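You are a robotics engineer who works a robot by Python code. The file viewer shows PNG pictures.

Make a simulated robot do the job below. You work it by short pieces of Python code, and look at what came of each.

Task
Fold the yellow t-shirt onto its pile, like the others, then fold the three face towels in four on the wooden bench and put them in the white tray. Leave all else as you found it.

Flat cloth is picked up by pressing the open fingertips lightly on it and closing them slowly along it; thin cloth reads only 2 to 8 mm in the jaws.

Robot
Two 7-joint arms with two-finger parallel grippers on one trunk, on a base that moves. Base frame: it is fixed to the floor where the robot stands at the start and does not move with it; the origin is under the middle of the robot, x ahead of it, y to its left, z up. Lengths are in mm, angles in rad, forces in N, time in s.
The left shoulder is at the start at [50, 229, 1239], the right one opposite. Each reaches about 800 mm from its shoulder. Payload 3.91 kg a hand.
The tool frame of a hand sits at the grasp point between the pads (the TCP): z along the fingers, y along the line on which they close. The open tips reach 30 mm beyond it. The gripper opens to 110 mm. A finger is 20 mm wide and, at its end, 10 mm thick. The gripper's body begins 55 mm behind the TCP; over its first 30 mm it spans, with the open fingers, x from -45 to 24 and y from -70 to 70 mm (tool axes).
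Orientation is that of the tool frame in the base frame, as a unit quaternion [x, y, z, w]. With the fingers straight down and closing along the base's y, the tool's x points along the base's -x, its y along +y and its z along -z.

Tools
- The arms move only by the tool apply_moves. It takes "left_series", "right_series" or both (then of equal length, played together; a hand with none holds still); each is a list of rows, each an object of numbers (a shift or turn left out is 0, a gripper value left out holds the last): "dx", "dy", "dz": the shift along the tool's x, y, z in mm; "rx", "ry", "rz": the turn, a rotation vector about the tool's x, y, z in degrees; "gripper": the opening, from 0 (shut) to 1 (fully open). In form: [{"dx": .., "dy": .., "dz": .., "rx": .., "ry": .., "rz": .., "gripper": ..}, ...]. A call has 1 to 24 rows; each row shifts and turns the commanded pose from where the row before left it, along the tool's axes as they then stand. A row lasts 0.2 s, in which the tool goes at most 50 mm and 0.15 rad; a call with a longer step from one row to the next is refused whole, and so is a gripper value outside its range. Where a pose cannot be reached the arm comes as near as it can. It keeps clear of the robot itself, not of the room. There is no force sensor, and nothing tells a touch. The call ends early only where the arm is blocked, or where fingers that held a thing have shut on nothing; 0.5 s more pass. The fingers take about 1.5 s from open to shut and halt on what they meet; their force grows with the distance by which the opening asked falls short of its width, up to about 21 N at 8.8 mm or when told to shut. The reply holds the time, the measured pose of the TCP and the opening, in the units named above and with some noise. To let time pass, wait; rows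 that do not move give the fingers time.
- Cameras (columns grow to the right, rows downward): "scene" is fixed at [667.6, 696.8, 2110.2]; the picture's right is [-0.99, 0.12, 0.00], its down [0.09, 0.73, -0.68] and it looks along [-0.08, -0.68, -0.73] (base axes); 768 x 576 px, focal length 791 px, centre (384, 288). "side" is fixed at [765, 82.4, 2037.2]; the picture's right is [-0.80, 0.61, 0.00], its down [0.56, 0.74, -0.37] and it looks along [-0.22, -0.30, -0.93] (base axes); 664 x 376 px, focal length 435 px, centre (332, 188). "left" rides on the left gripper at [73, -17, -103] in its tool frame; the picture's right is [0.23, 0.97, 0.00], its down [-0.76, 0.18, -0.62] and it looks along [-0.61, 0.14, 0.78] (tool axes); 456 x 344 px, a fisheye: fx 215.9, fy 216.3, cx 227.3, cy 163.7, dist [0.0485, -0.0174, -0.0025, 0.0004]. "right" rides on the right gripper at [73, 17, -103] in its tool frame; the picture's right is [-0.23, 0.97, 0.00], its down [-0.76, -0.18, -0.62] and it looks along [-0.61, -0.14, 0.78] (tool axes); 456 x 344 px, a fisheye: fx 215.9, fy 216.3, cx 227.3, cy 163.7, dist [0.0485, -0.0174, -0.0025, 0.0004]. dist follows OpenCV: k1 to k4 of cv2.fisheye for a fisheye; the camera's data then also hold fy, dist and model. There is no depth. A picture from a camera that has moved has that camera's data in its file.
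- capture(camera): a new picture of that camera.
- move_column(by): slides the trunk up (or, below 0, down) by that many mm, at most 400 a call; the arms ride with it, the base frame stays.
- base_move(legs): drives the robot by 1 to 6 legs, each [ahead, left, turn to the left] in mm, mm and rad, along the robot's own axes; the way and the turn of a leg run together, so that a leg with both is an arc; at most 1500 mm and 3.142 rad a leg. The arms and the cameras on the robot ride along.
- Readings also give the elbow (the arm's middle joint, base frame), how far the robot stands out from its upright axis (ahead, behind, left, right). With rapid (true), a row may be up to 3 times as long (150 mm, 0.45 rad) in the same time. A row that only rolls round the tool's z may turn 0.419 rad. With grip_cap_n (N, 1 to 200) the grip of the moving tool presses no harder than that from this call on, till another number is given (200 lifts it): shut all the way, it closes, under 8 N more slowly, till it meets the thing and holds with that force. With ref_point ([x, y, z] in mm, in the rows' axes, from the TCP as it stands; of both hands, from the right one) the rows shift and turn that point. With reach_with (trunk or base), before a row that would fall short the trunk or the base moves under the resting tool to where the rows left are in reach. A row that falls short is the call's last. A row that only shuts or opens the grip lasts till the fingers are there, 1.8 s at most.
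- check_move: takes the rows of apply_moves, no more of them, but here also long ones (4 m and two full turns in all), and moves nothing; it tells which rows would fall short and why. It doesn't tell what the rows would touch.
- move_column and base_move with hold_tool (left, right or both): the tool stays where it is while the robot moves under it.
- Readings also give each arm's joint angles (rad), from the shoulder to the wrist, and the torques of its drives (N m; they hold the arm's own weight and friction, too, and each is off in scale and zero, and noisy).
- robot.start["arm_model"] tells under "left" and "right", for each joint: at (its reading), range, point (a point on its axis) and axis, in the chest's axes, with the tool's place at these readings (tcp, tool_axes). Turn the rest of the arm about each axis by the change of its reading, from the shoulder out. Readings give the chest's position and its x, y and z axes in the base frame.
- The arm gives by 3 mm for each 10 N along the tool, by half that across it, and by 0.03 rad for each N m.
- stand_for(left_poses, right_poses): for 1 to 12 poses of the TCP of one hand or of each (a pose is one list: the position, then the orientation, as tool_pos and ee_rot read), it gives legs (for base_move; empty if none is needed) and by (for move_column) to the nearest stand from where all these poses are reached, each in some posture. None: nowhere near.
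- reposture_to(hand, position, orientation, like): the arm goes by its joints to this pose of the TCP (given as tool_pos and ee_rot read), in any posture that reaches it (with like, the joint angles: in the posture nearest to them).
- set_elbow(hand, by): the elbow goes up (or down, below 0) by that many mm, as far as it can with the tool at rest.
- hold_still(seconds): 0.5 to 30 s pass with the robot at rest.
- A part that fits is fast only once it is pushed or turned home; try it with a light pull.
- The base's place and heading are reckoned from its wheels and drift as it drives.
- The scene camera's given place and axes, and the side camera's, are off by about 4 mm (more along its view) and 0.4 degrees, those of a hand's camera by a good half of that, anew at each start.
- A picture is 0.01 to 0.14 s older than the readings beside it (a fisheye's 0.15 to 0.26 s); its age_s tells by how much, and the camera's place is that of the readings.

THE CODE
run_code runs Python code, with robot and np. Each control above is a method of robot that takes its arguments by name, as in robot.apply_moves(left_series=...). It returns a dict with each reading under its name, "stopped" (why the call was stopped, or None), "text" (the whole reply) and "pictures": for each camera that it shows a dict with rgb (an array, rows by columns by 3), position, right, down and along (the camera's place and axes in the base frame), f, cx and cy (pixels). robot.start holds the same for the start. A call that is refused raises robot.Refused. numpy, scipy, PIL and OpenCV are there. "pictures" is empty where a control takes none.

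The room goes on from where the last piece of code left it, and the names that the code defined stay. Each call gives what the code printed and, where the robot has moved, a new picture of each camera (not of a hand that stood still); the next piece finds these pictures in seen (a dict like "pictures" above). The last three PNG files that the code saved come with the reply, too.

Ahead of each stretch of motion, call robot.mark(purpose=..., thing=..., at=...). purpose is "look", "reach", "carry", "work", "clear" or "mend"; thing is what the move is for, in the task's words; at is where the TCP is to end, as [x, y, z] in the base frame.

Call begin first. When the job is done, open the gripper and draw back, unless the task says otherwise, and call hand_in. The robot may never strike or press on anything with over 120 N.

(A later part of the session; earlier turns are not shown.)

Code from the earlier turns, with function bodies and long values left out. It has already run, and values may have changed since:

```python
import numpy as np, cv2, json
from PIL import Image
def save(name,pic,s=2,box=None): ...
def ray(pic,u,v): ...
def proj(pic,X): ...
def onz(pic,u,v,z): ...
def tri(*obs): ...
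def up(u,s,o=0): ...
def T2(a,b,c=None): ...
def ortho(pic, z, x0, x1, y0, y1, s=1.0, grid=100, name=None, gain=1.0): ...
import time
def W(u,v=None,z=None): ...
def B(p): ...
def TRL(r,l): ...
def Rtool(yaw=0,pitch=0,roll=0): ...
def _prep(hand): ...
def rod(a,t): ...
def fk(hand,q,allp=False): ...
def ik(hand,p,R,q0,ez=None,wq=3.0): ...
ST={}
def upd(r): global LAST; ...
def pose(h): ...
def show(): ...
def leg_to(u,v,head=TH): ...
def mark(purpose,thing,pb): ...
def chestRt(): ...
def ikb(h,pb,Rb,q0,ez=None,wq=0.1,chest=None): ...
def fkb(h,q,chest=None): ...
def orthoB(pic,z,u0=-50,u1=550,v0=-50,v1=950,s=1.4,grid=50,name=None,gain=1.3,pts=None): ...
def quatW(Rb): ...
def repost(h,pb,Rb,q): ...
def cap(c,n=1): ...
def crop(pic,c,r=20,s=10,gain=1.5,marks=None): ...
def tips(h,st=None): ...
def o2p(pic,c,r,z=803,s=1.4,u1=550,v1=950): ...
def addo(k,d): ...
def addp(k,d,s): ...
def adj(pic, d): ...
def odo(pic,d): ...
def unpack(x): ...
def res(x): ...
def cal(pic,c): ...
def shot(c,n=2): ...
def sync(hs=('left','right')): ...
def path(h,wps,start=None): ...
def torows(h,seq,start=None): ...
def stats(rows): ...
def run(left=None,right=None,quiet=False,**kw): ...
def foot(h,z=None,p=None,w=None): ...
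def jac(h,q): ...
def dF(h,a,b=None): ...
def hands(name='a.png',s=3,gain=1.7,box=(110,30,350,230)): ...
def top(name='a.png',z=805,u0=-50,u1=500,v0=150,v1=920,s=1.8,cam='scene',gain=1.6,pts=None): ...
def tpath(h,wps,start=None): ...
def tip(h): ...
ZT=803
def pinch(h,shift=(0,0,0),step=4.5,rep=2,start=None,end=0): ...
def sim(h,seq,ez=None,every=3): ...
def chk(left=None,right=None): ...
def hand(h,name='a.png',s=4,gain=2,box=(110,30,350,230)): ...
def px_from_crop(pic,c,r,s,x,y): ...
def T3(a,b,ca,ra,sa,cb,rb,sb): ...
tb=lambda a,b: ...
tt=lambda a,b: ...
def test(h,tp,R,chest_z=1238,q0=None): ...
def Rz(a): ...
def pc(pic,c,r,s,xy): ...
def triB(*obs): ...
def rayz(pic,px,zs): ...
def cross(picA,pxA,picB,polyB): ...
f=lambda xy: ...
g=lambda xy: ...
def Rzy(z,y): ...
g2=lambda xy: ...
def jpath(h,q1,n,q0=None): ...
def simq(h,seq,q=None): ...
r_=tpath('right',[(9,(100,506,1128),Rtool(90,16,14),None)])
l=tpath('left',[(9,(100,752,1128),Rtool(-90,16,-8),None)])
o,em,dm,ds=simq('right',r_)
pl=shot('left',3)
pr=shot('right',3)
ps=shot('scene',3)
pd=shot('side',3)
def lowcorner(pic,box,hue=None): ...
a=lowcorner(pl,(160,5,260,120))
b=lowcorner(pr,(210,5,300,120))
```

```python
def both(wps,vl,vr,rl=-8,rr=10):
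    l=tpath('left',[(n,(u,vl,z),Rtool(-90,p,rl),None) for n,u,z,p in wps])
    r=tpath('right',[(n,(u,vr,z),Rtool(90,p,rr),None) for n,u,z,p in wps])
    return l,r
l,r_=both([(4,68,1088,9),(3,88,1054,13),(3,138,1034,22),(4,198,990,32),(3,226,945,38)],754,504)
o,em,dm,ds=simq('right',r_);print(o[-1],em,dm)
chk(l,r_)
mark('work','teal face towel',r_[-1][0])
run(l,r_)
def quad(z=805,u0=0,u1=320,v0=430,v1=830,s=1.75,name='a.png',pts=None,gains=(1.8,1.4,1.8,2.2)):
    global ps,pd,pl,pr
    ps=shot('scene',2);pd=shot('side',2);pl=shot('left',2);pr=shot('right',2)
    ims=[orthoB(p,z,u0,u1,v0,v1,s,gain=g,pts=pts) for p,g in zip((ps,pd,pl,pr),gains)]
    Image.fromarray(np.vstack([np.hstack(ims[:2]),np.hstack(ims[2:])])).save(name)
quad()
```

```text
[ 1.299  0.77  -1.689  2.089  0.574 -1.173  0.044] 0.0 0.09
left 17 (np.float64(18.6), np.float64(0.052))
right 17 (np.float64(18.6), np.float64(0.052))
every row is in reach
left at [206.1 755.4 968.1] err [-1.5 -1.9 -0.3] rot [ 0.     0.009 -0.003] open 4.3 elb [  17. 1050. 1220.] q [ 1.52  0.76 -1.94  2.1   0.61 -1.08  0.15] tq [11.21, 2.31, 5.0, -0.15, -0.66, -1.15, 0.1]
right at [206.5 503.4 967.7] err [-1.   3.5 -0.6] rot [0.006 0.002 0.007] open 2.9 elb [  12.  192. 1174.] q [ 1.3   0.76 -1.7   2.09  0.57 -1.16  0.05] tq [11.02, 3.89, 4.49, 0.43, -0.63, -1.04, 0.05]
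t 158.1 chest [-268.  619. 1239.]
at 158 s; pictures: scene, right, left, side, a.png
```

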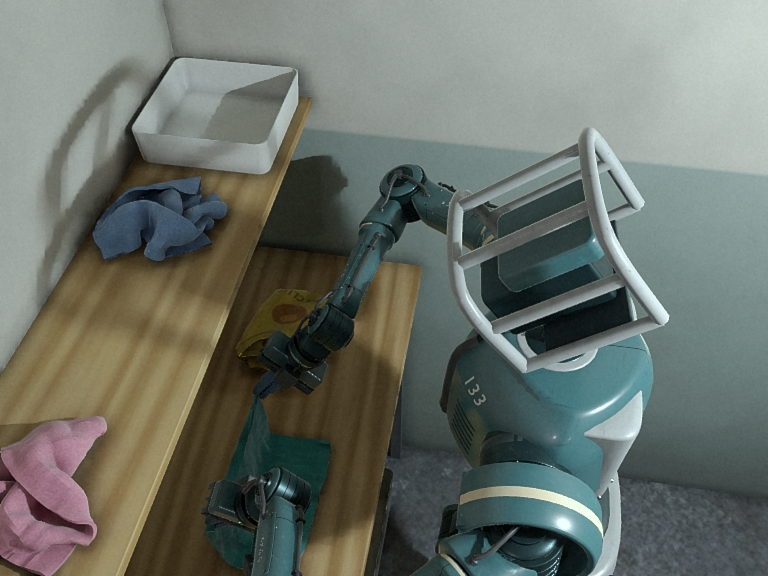

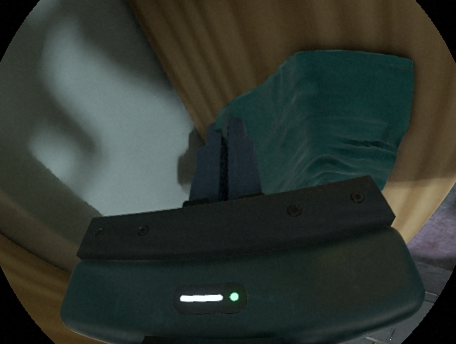

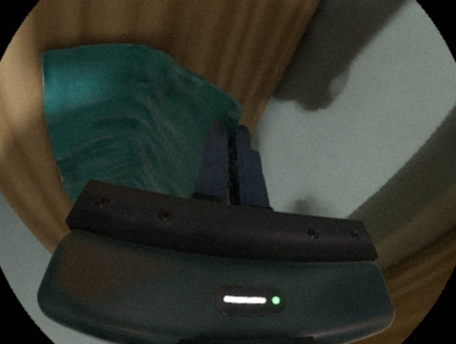

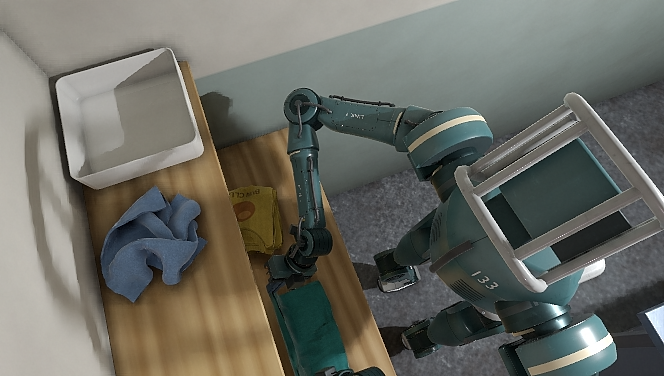

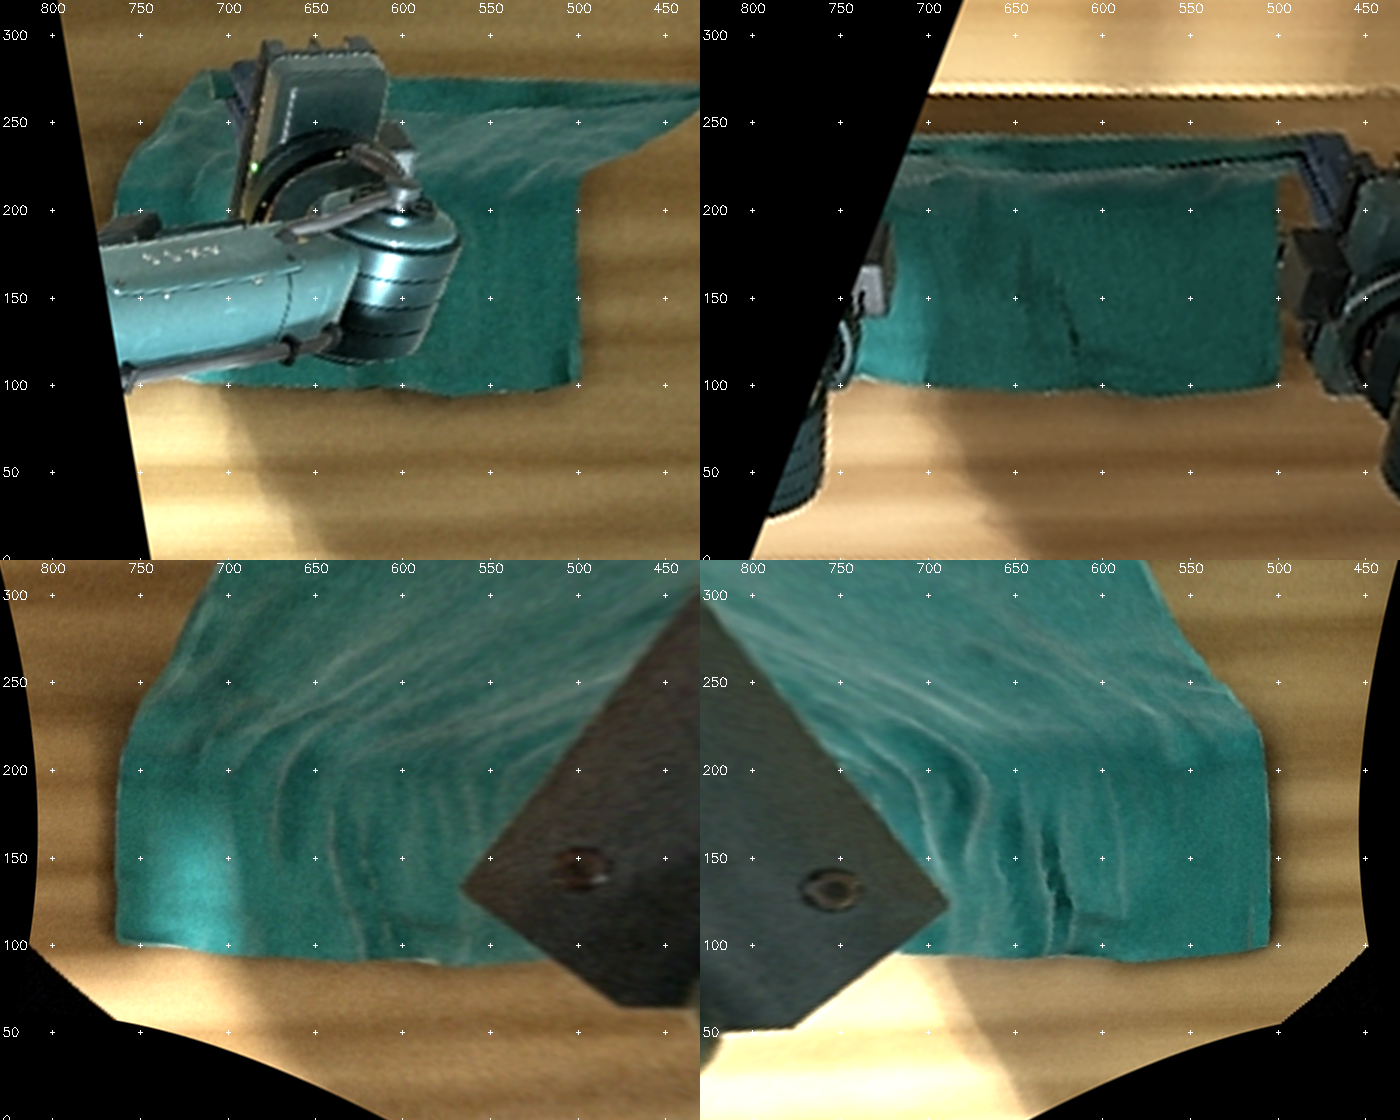

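```python
l=tpath('left',[(3,(208,752,915),Rtool(-90,42,-6),None),(3,(165,752,868),Rtool(-90,48,-3),None),(4,(122,752,820),Rtool(-90,52,0),None)])
r_=tpath('right',[(3,(206,508,915),Rtool(90,42,7),None),(3,(161,509,868),Rtool(90,48,3),None),(4,(116,509,820),Rtool(90,52,0),None)])
chk(l,r_)
mark('work','teal face towel',r_[-1][0])
run(l,r_);quad(z=810);hands('b.png',3,2.2)
```

```text
left 10 (np.float64(24.3), np.float64(0.039))
right 10 (np.float64(24.8), np.float64(0.042))
every row is in reach
left at [ 97.6 751.4 838.7] err [-0.8 -0.6  0.2] rot [-0.001  0.006 -0.002] open 4.3 elb [   8. 1009. 1099.] q [ 1.06  0.6  -2.17  2.09 -0.19 -1.5   0.51] tq [8.61, 1.67, 3.86, 3.3, -0.47, -0.78, -0.05]
right at [ 92.6 509.7 837.6] err [ 0.3  0.7 -0.9] rot [-0.002  0.002 -0.001] open 2.9 elb [ -11.  235. 1066.] q [ 0.9   0.59 -2.    2.06 -0.24 -1.53  0.38] tq [8.11, 1.59, 3.21, 3.46, -0.45, -0.73, -0.05]
t 160.9 chest [-268.  619. 1238.]
at 161 s; pictures: scene, right, left, side, a.png, b.png
```

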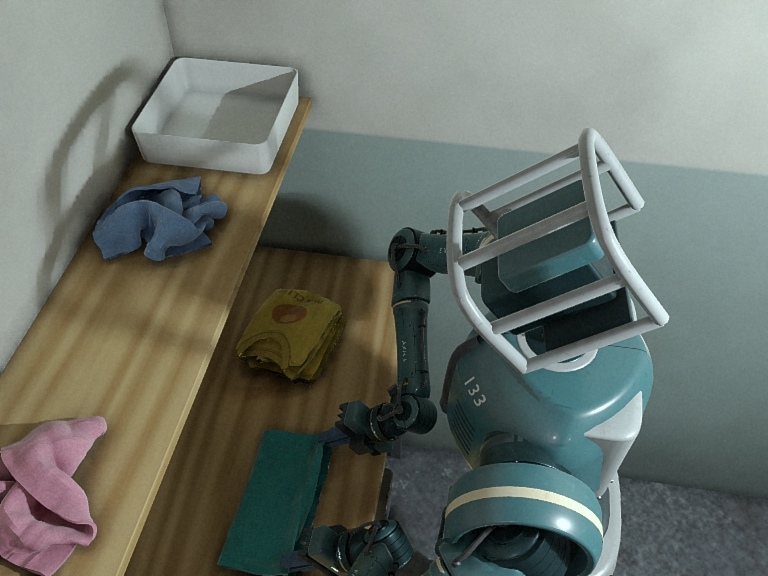

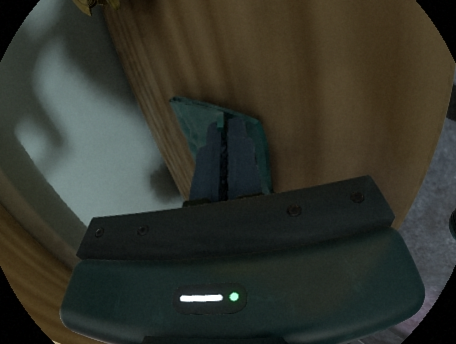

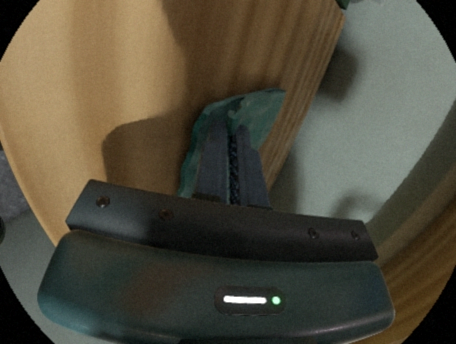

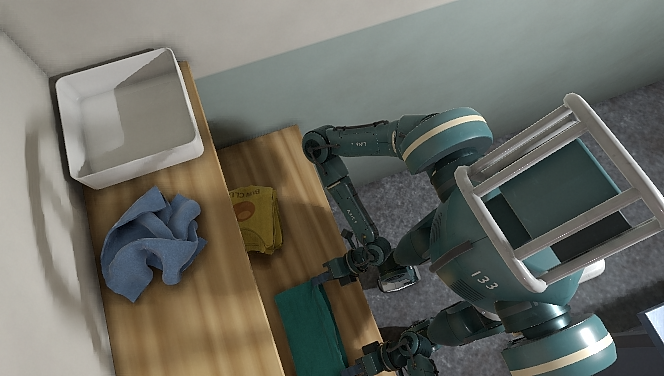

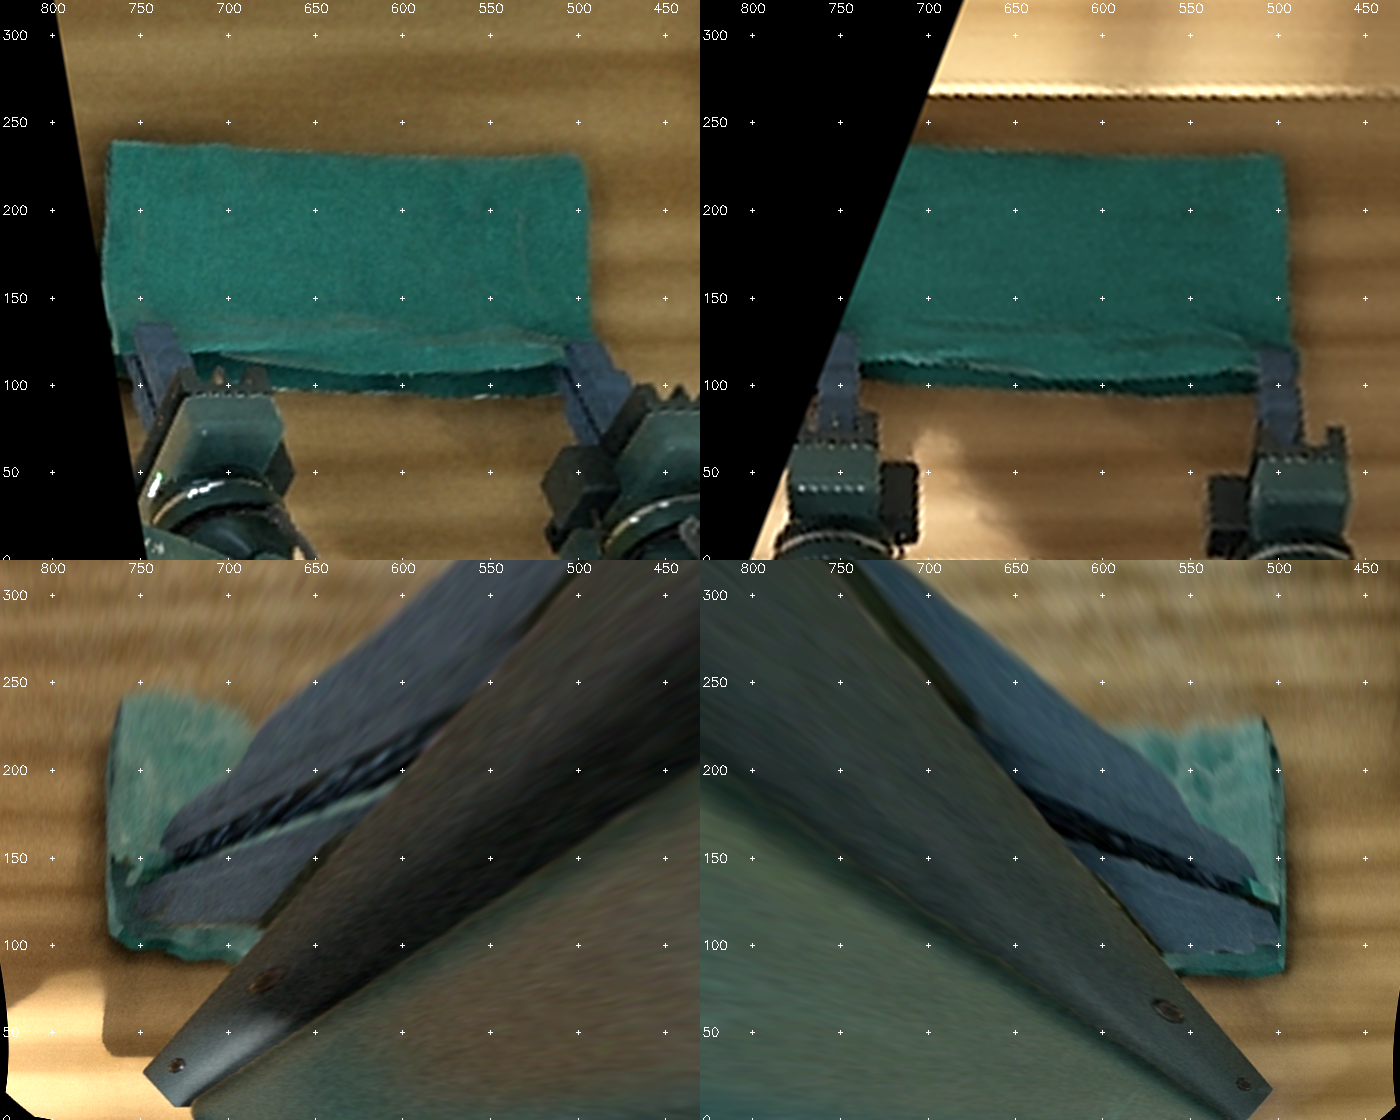

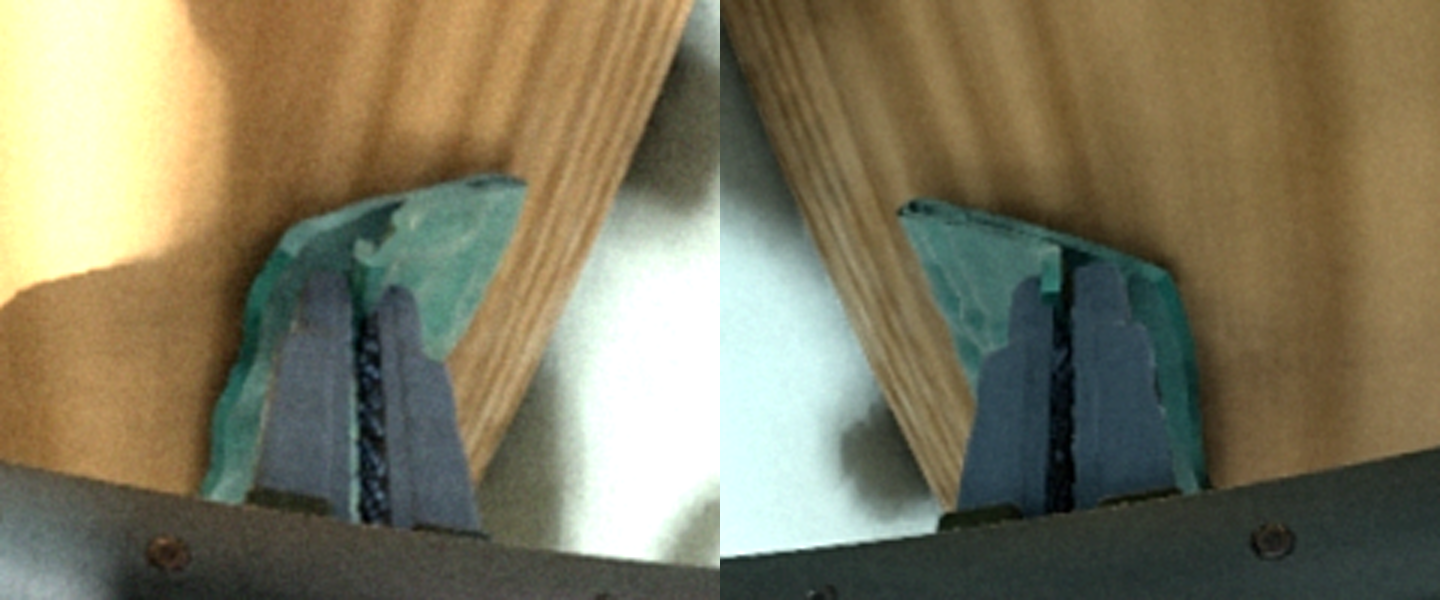

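```python
l=tpath('left',[(2,(117,752,819),None,None),(2,(114,752,824),None,22),(3,(78,750,838),Rtool(-88,42),28),(7,(85,620,865),Rtool(-40,24),44),(6,(113,510,832),Rtool(0,17,4),44)])
r_=tpath('right',[(2,(112,509,819),None,None),(2,(109,509,824),None,22),(3,(76,509,838),Rtool(92,42),28),(7,(190,500,865),Rtool(138,14),44),(6,(219,510,830),Rtool(180,0,4),44)])
o,em,dm,ds=simq('right',r_);print(o[-1],em,dm)
chk(l,r_)
mark('clear','teal face towel',r_[-1][0])
run(l,r_);quad(z=807,pts=np.vstack([foot('left'),foot('right')]),u0=50,u1=290,v0=450,v1=790,s=2.05)
```

```text
[ 1.368  0.459 -1.884  1.432  1.473 -1.091 -2.126] 0.0 0.22
left 20 (np.float64(24.7), np.float64(0.127))
right 20 (np.float64(25.1), np.float64(0.133))
every row is in reach
left at [103.4 508.3 860.3] err [-0.8  0.3 -0.3] rot [-0.     0.     0.005] open 44.4 elb [  -3.  791. 1022.] q [ 0.77 -0.12 -1.4   1.44  0.44 -1.71  1.4 ] tq [10.08, -6.55, 4.57, 4.01, -0.19, -0.07, 0.01]
right at [218.5 509.1 858.8] err [-0.5  1.2 -1.1] rot [-0.001 -0.002  0.   ] open 43.7 elb [  65.  275. 1183.] q [ 1.4   0.44 -1.94  1.43  1.51 -1.05 -2.12] tq [14.57, 1.12, 4.77, 0.72, -0.04, 0.11, 0.08]
t 165.4 chest [-268.  619. 1238.]
at 165 s; pictures: scene, right, left, side, a.png
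```

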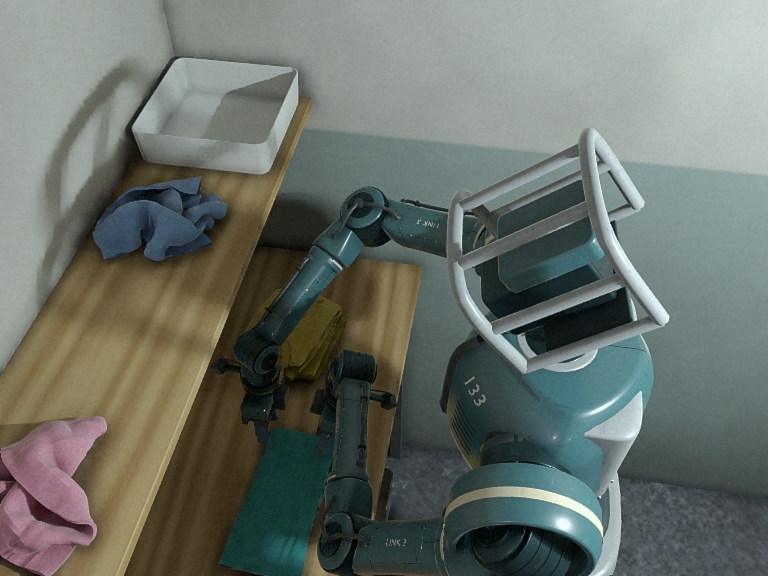

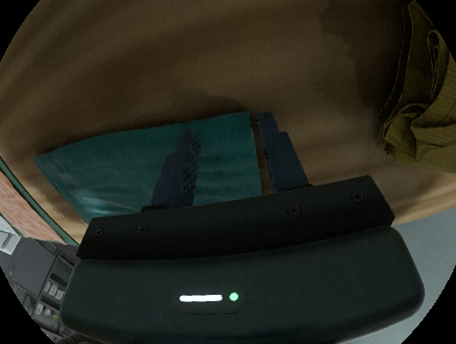

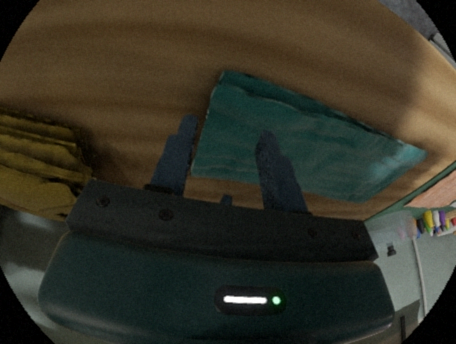

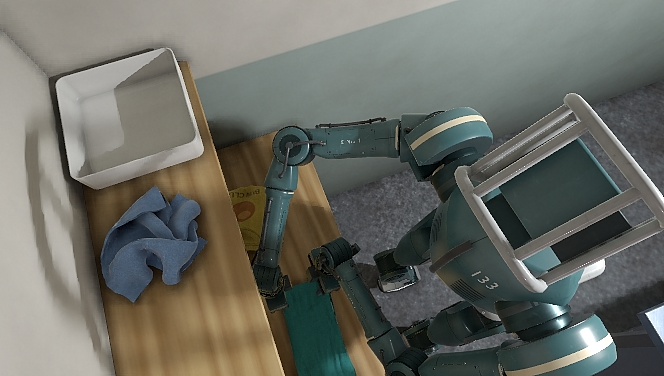

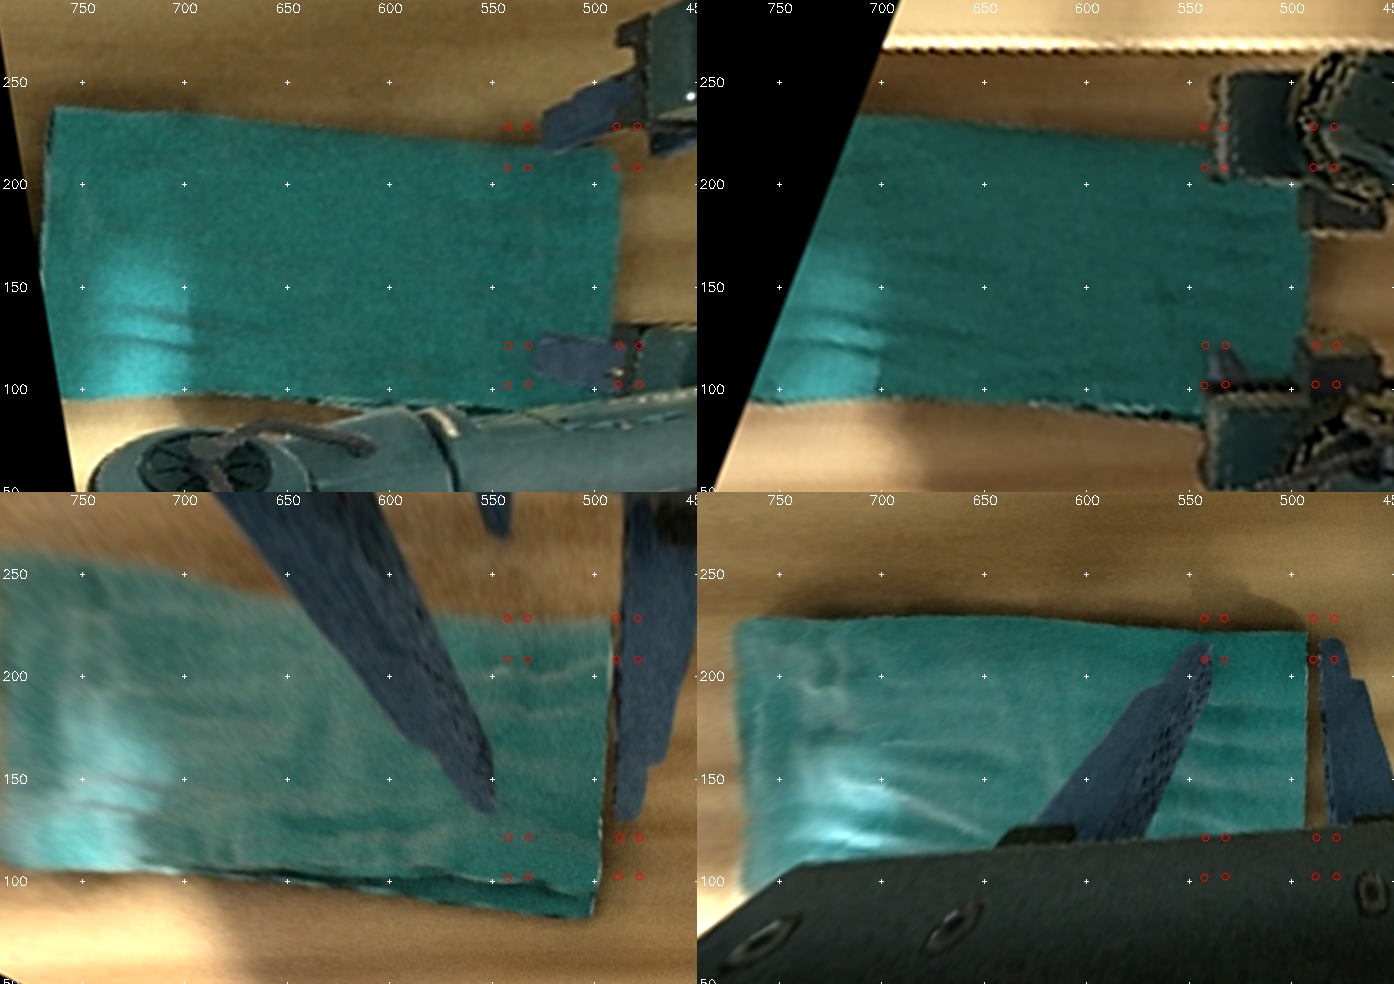

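```python
A0=dict(ST)
l=tpath('left',[(2,(108,512,ZT+13),Rtool(-2,17,5),38),(2,(108,512,ZT+1),None,None)])
r_=tpath('right',[(2,(206,507,ZT+10),Rtool(179,0,5),38),(2,(206,507,ZT-3),None,None)])
chk(l,r_)
mark('reach','teal face towel',r_[-1][0])
run(l,r_);print(tip('left'),tip('right'),dF('left',A0),dF('right',A0));hands(gain=2.2)
```

```text
left 4 (np.float64(9.3), np.float64(0.022))
right 4 (np.float64(12.9), np.float64(0.012))
every row is in reach
left at [ 99.1 508.7 835.2] err [-0.1 -0.8  2.6] rot [ 0.006 -0.003  0.004] open 37.9 elb [  -9.  788. 1017.] q [ 0.75 -0.13 -1.44  1.38  0.42 -1.66  1.37] tq [7.3, -5.35, 2.93, 3.42, 0.33, 0.3, 0.12]
right at [206.5 505.2 832.5] err [0.5 0.9 2.6] rot [ 0.002 -0.004 -0.005] open 37.9 elb [  60.  270. 1167.] q [ 1.34  0.46 -1.95  1.43  1.46 -0.99 -2.09] tq [10.9, -0.31, 3.54, 0.11, -0.1, 0.27, 0.02]
t 166.9 chest [-269.  620. 1239.]
[108.  511.4 806.7] [206.6 507.9 802.6] [1.9 0.3 6.2] [-2.7 -3.7 10.8]
at 167 s; pictures: scene, right, left, side, a.png
```

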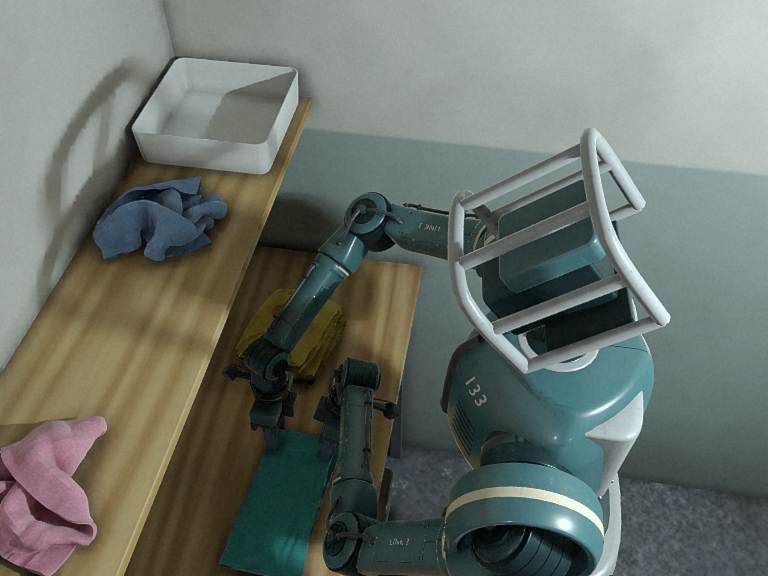

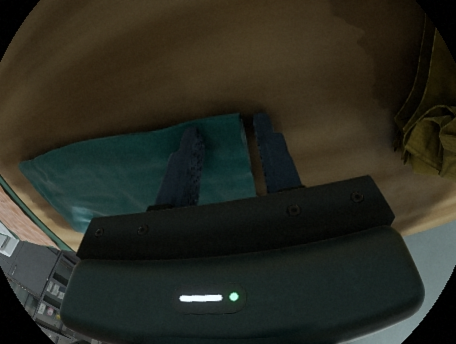

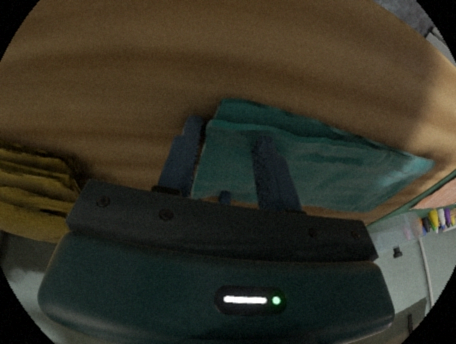

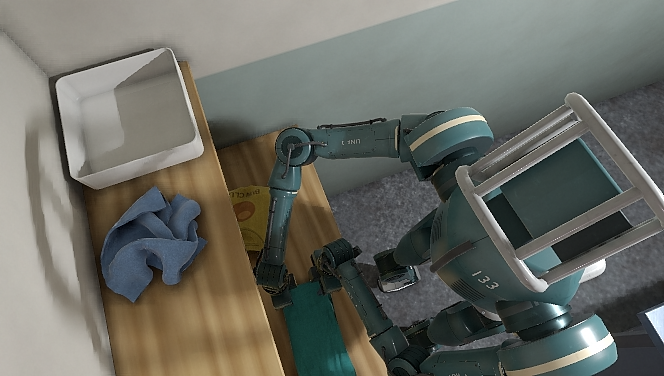

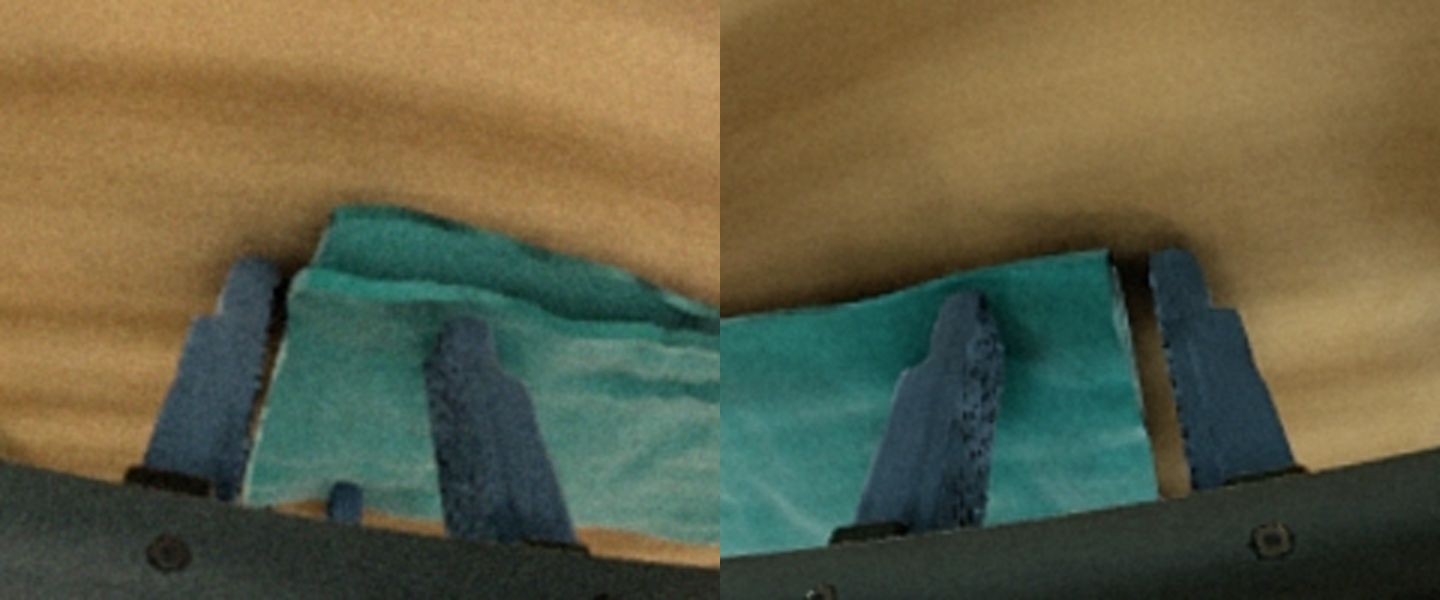

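```python
l=path('left',[(6,None,None,0),(2,None,None,None)]);r_=path('right',[(6,None,None,0),(2,None,None,None)])
l+=tpath('left',[(5,(108,488,ZT+75),Rtool(-2,22,2),None)],l[-1]);r_+=tpath('right',[(5,(206,484,ZT+72),Rtool(179,6,2),None)],r_[-1])
chk(l,r_)
mark('work','teal face towel',r_[-1][0])
run(l,r_);hands('b.png',gain=2.2);top('a.png',z=807,u0=0,u1=330,v0=380,v1=830,s=2.5);
```

```text
left 13 (np.float64(15.3), np.float64(0.02))
right 13 (np.float64(15.6), np.float64(0.023))
every row is in reach
left at [ 96.9 486.8 906.4] err [ 0.2 -0.2  0.6] rot [-0.002  0.001  0.003] open 6.2 elb [   6.  777. 1034.] q [ 0.82 -0.17 -1.41  1.53  0.41 -1.79  1.43] tq [9.75, -6.85, 4.64, 3.9, -0.15, 0.0, 0.01]
right at [202.6 483.9 904.9] err [-0.3  0.9  0.1] rot [-0.002  0.     0.001] open 10.8 elb [  52.  237. 1218.] q [ 1.53  0.58 -1.98  1.7   1.38 -1.08 -1.94] tq [13.71, 0.93, 5.35, 0.34, -0.04, 0.01, 0.0]
t 170.9 chest [-267.  620. 1237.]
at 171 s; pictures: scene, right, left, side, b.png, a.png
```

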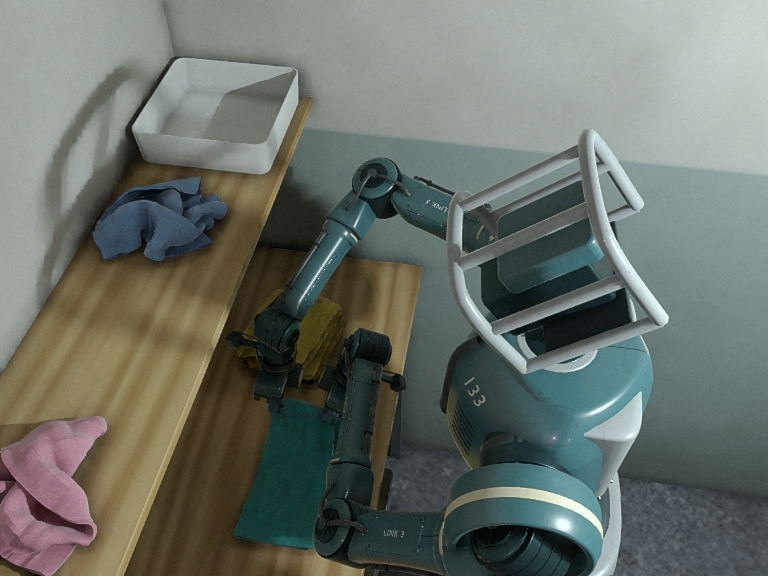

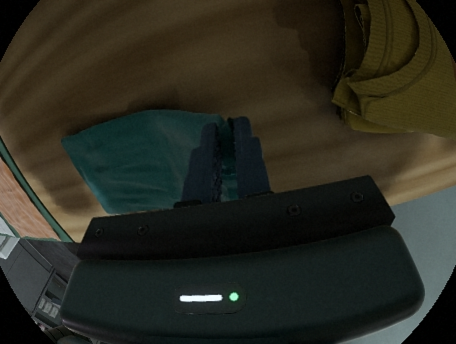

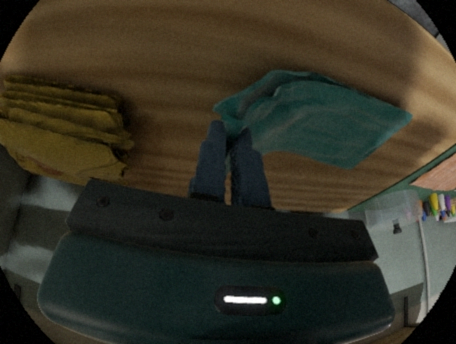

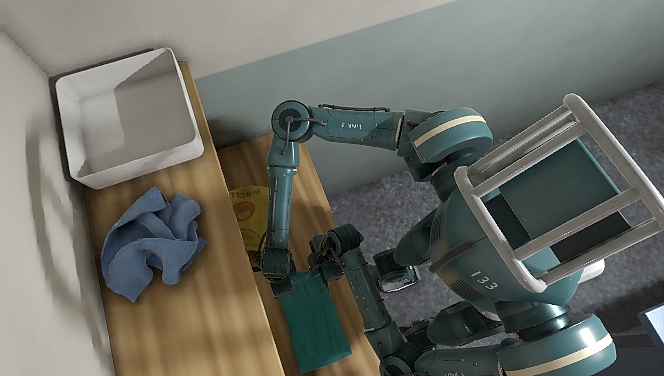

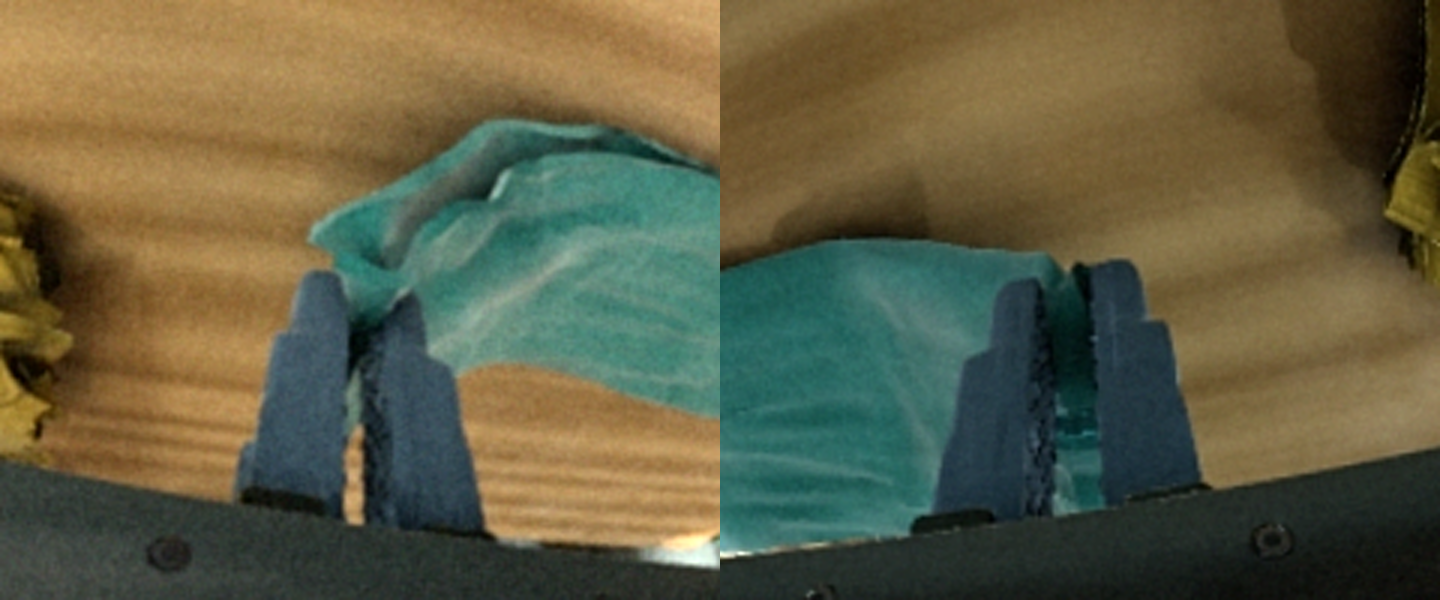

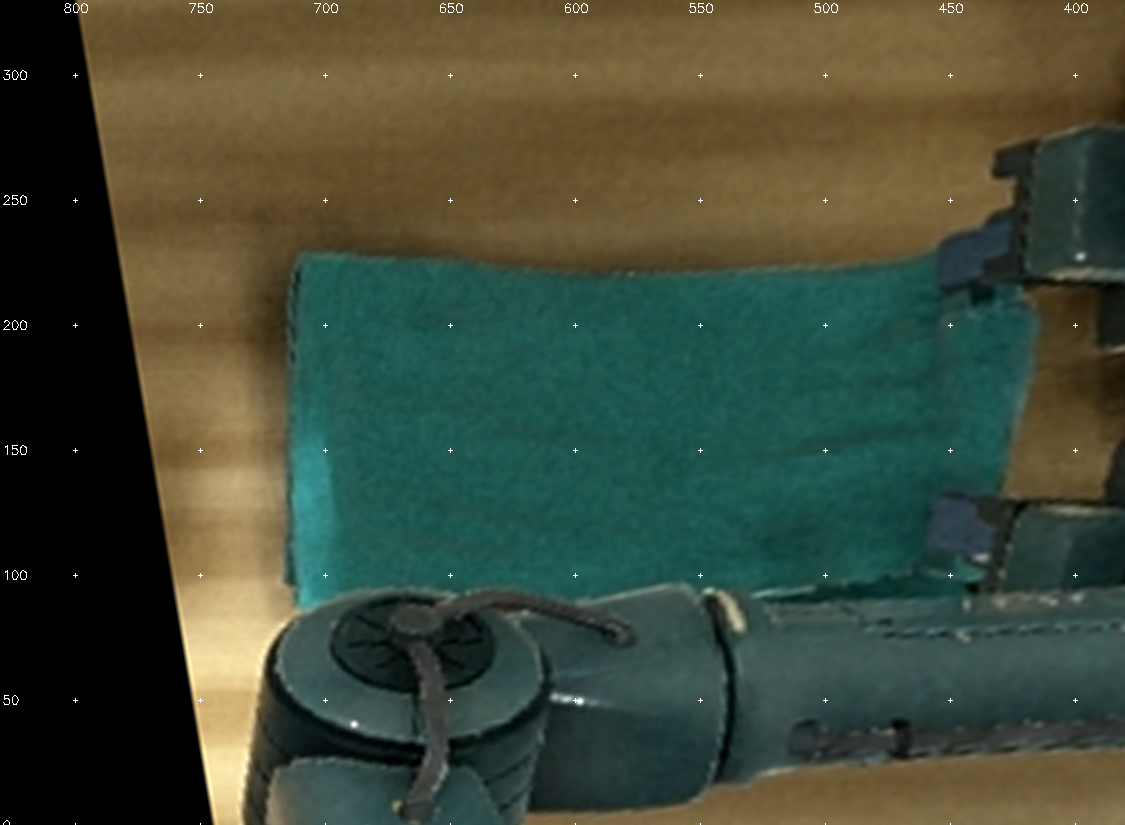

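```python
l=tpath('left',[(3,(110,548,ZT+106),Rtool(-1,26,-6),None),(4,(112,630,ZT+78),Rtool(0,29,-22),None),(3,(114,676,ZT+24),Rtool(0,30,-34),None)])
r_=tpath('right',[(3,(209,545,ZT+104),Rtool(180,10,-6),None),(4,(211,628,ZT+76),Rtool(180,14,-20),None),(3,(213,675,ZT+23),Rtool(180,15,-30),None)])
chk(l,r_)
mark('work','teal face towel',r_[-1][0])
run(l,r_);hands('b.png',gain=2);quad(z=812,u0=50,u1=290,v0=480,v1=790,s=2.2)
```

```text
left 10 (np.float64(27.5), np.float64(0.073))
right 10 (np.float64(27.2), np.float64(0.064))
every row is in reach
left at [ 98.5 691.  849. ] err [-0.5  0.4  0.5] rot [ 0.003 -0.001  0.004] open 5.0 elb [-116. 1055. 1030.] q [ 0.43  0.79 -1.24  2.08  0.23 -0.8   1.56] tq [7.05, 1.83, 3.98, 5.19, -0.16, 0.48, 0.08]
right at [204.7 690.2 850. ] err [-0.5  0.7 -1.1] rot [-0.001 -0.004 -0.   ] open 10.8 elb [  33.  531. 1121.] q [ 1.15 -0.41 -1.88  0.69  0.98 -1.59 -1.94] tq [12.96, -2.64, 2.13, 0.62, -0.35, -0.41, 0.1]
t 173.7 chest [-268.  620. 1239.]
at 174 s; pictures: scene, right, left, side, b.png, a.png
```

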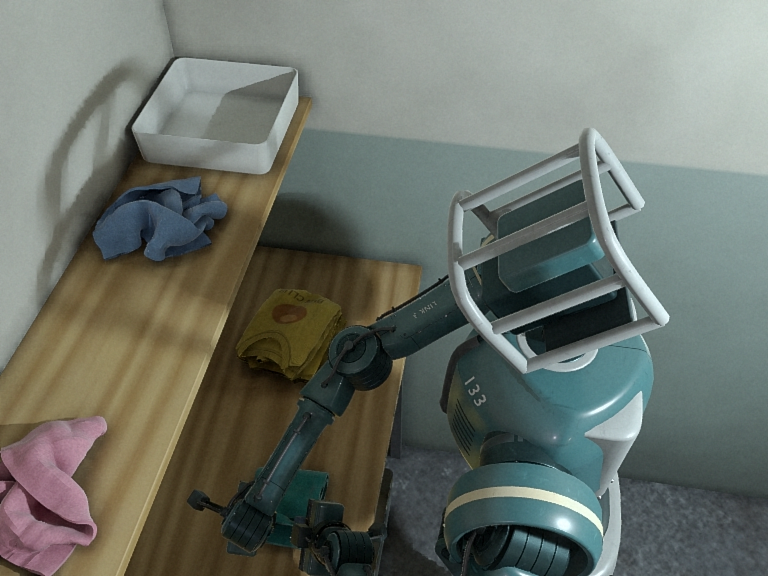

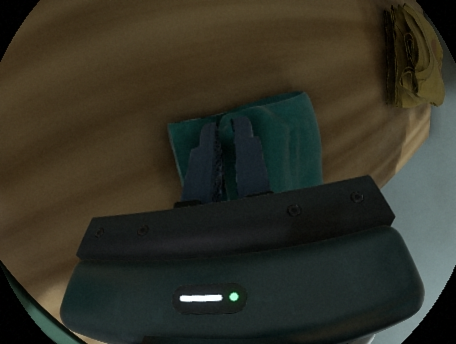

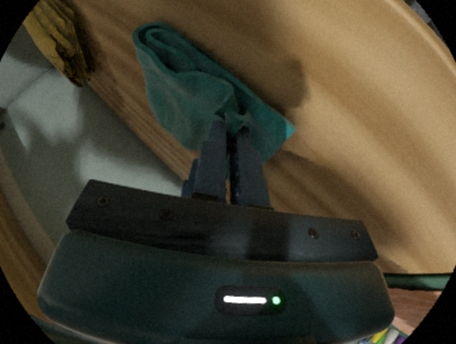

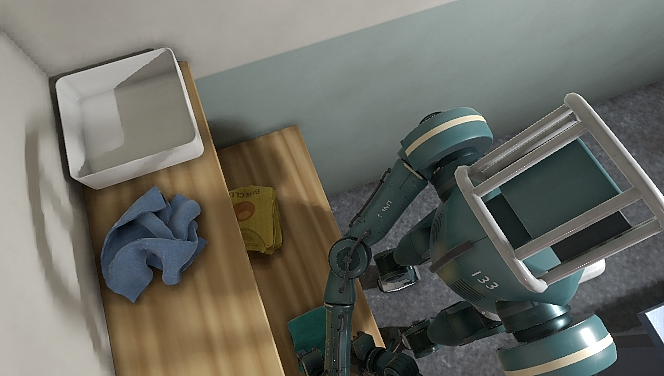

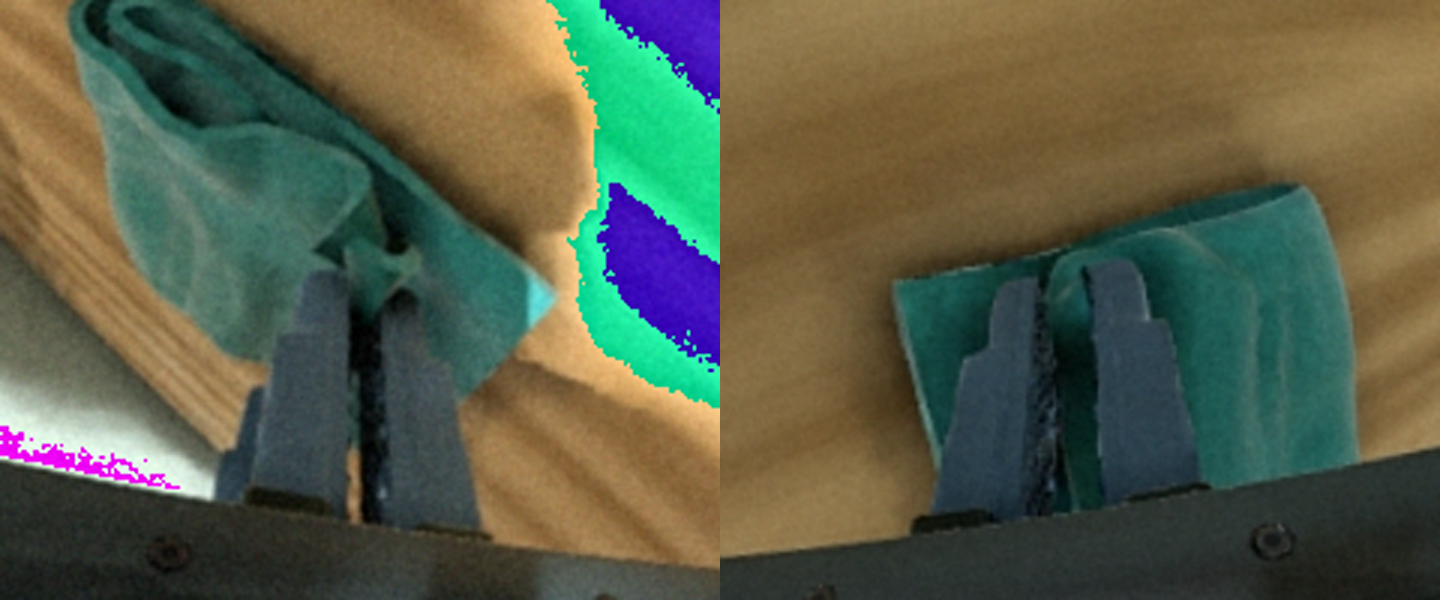

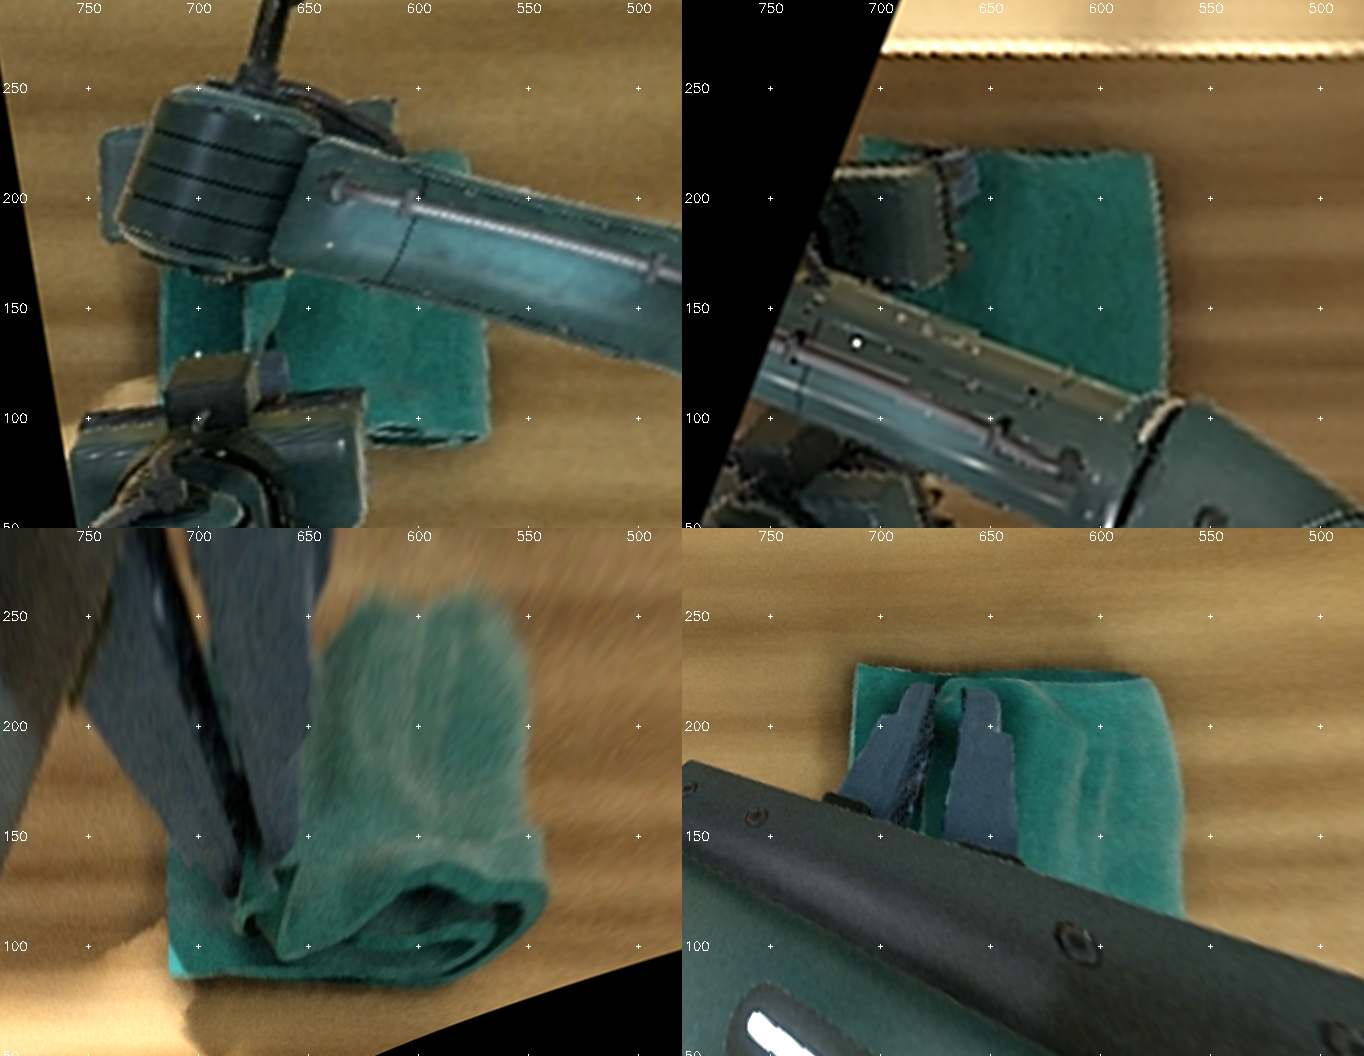

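```python
def hands(name='a.png',s=3,gain=1.7,box=(110,30,350,230)):
    ps_=[cap(h,2) for h in['left','right']]
    Image.fromarray(np.hstack([cv2.resize(np.clip(p['rgb'][box[1]:box[3],box[0]:box[2]]*float(gain),0,255).astype(np.uint8),None,fx=s,fy=s,interpolation=cv2.INTER_CUBIC) for p in ps_])).save(name)
l=tpath('left',[(2,(112,694,ZT+24),Rtool(0,29,-28),None),(2,(112,696,ZT+30),Rtool(0,28,-22),26),(3,(112,688,ZT+36),Rtool(0,27,0),52),(2,(112,688,ZT+23),None,None),(6,(112,752,ZT+20),None,None),(4,(70,800,ZT+85),Rtool(-15,20,0),None)])
r_=tpath('right',[(2,(214,692,ZT+23),Rtool(180,15,-24),None),(2,(214,694,ZT+29),Rtool(180,14,-18),28),(3,(210,686,ZT+34),Rtool(180,12,0),52),(2,(208,686,ZT+20),None,None),(6,(208,750,ZT+17),Rtool(180,13,3),None),(4,(195,700,ZT+62),Rtool(180,8,4),None)])
chk(l,r_)
mark('clear','teal face towel',r_[-1][0])
run(l,r_);quad(z=815,u0=50,u1=290,v0=520,v1=830,s=2.2)
```

```text
left 19 (np.float64(29.9), np.float64(0.128))
right 19 (np.float64(26.1), np.float64(0.105))
every row is in reach
left at [ 58.2 800.2 917.8] err [-1.5  0.2  1.6] rot [-0.003  0.003  0.002] open 51.8 elb [ -82. 1092. 1099.] q [ 0.75  0.96 -1.32  2.4   0.6  -1.53  1.11] tq [7.62, 2.71, 4.19, 3.15, -0.4, 0.01, 0.12]
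right at [191.2 698.9 893.4] err [ 0.3  1.  -1.2] rot [-0.001 -0.004 -0.006] open 51.6 elb [  72.  403. 1125.] q [ 1.2   0.02 -1.6   1.32  1.1  -1.35 -1.79] tq [13.09, -1.94, 5.16, 1.9, -0.01, 0.0, 0.0]
t 177.9 chest [-268.  620. 1238.]
at 178 s; pictures: scene, right, left, side, a.png
```

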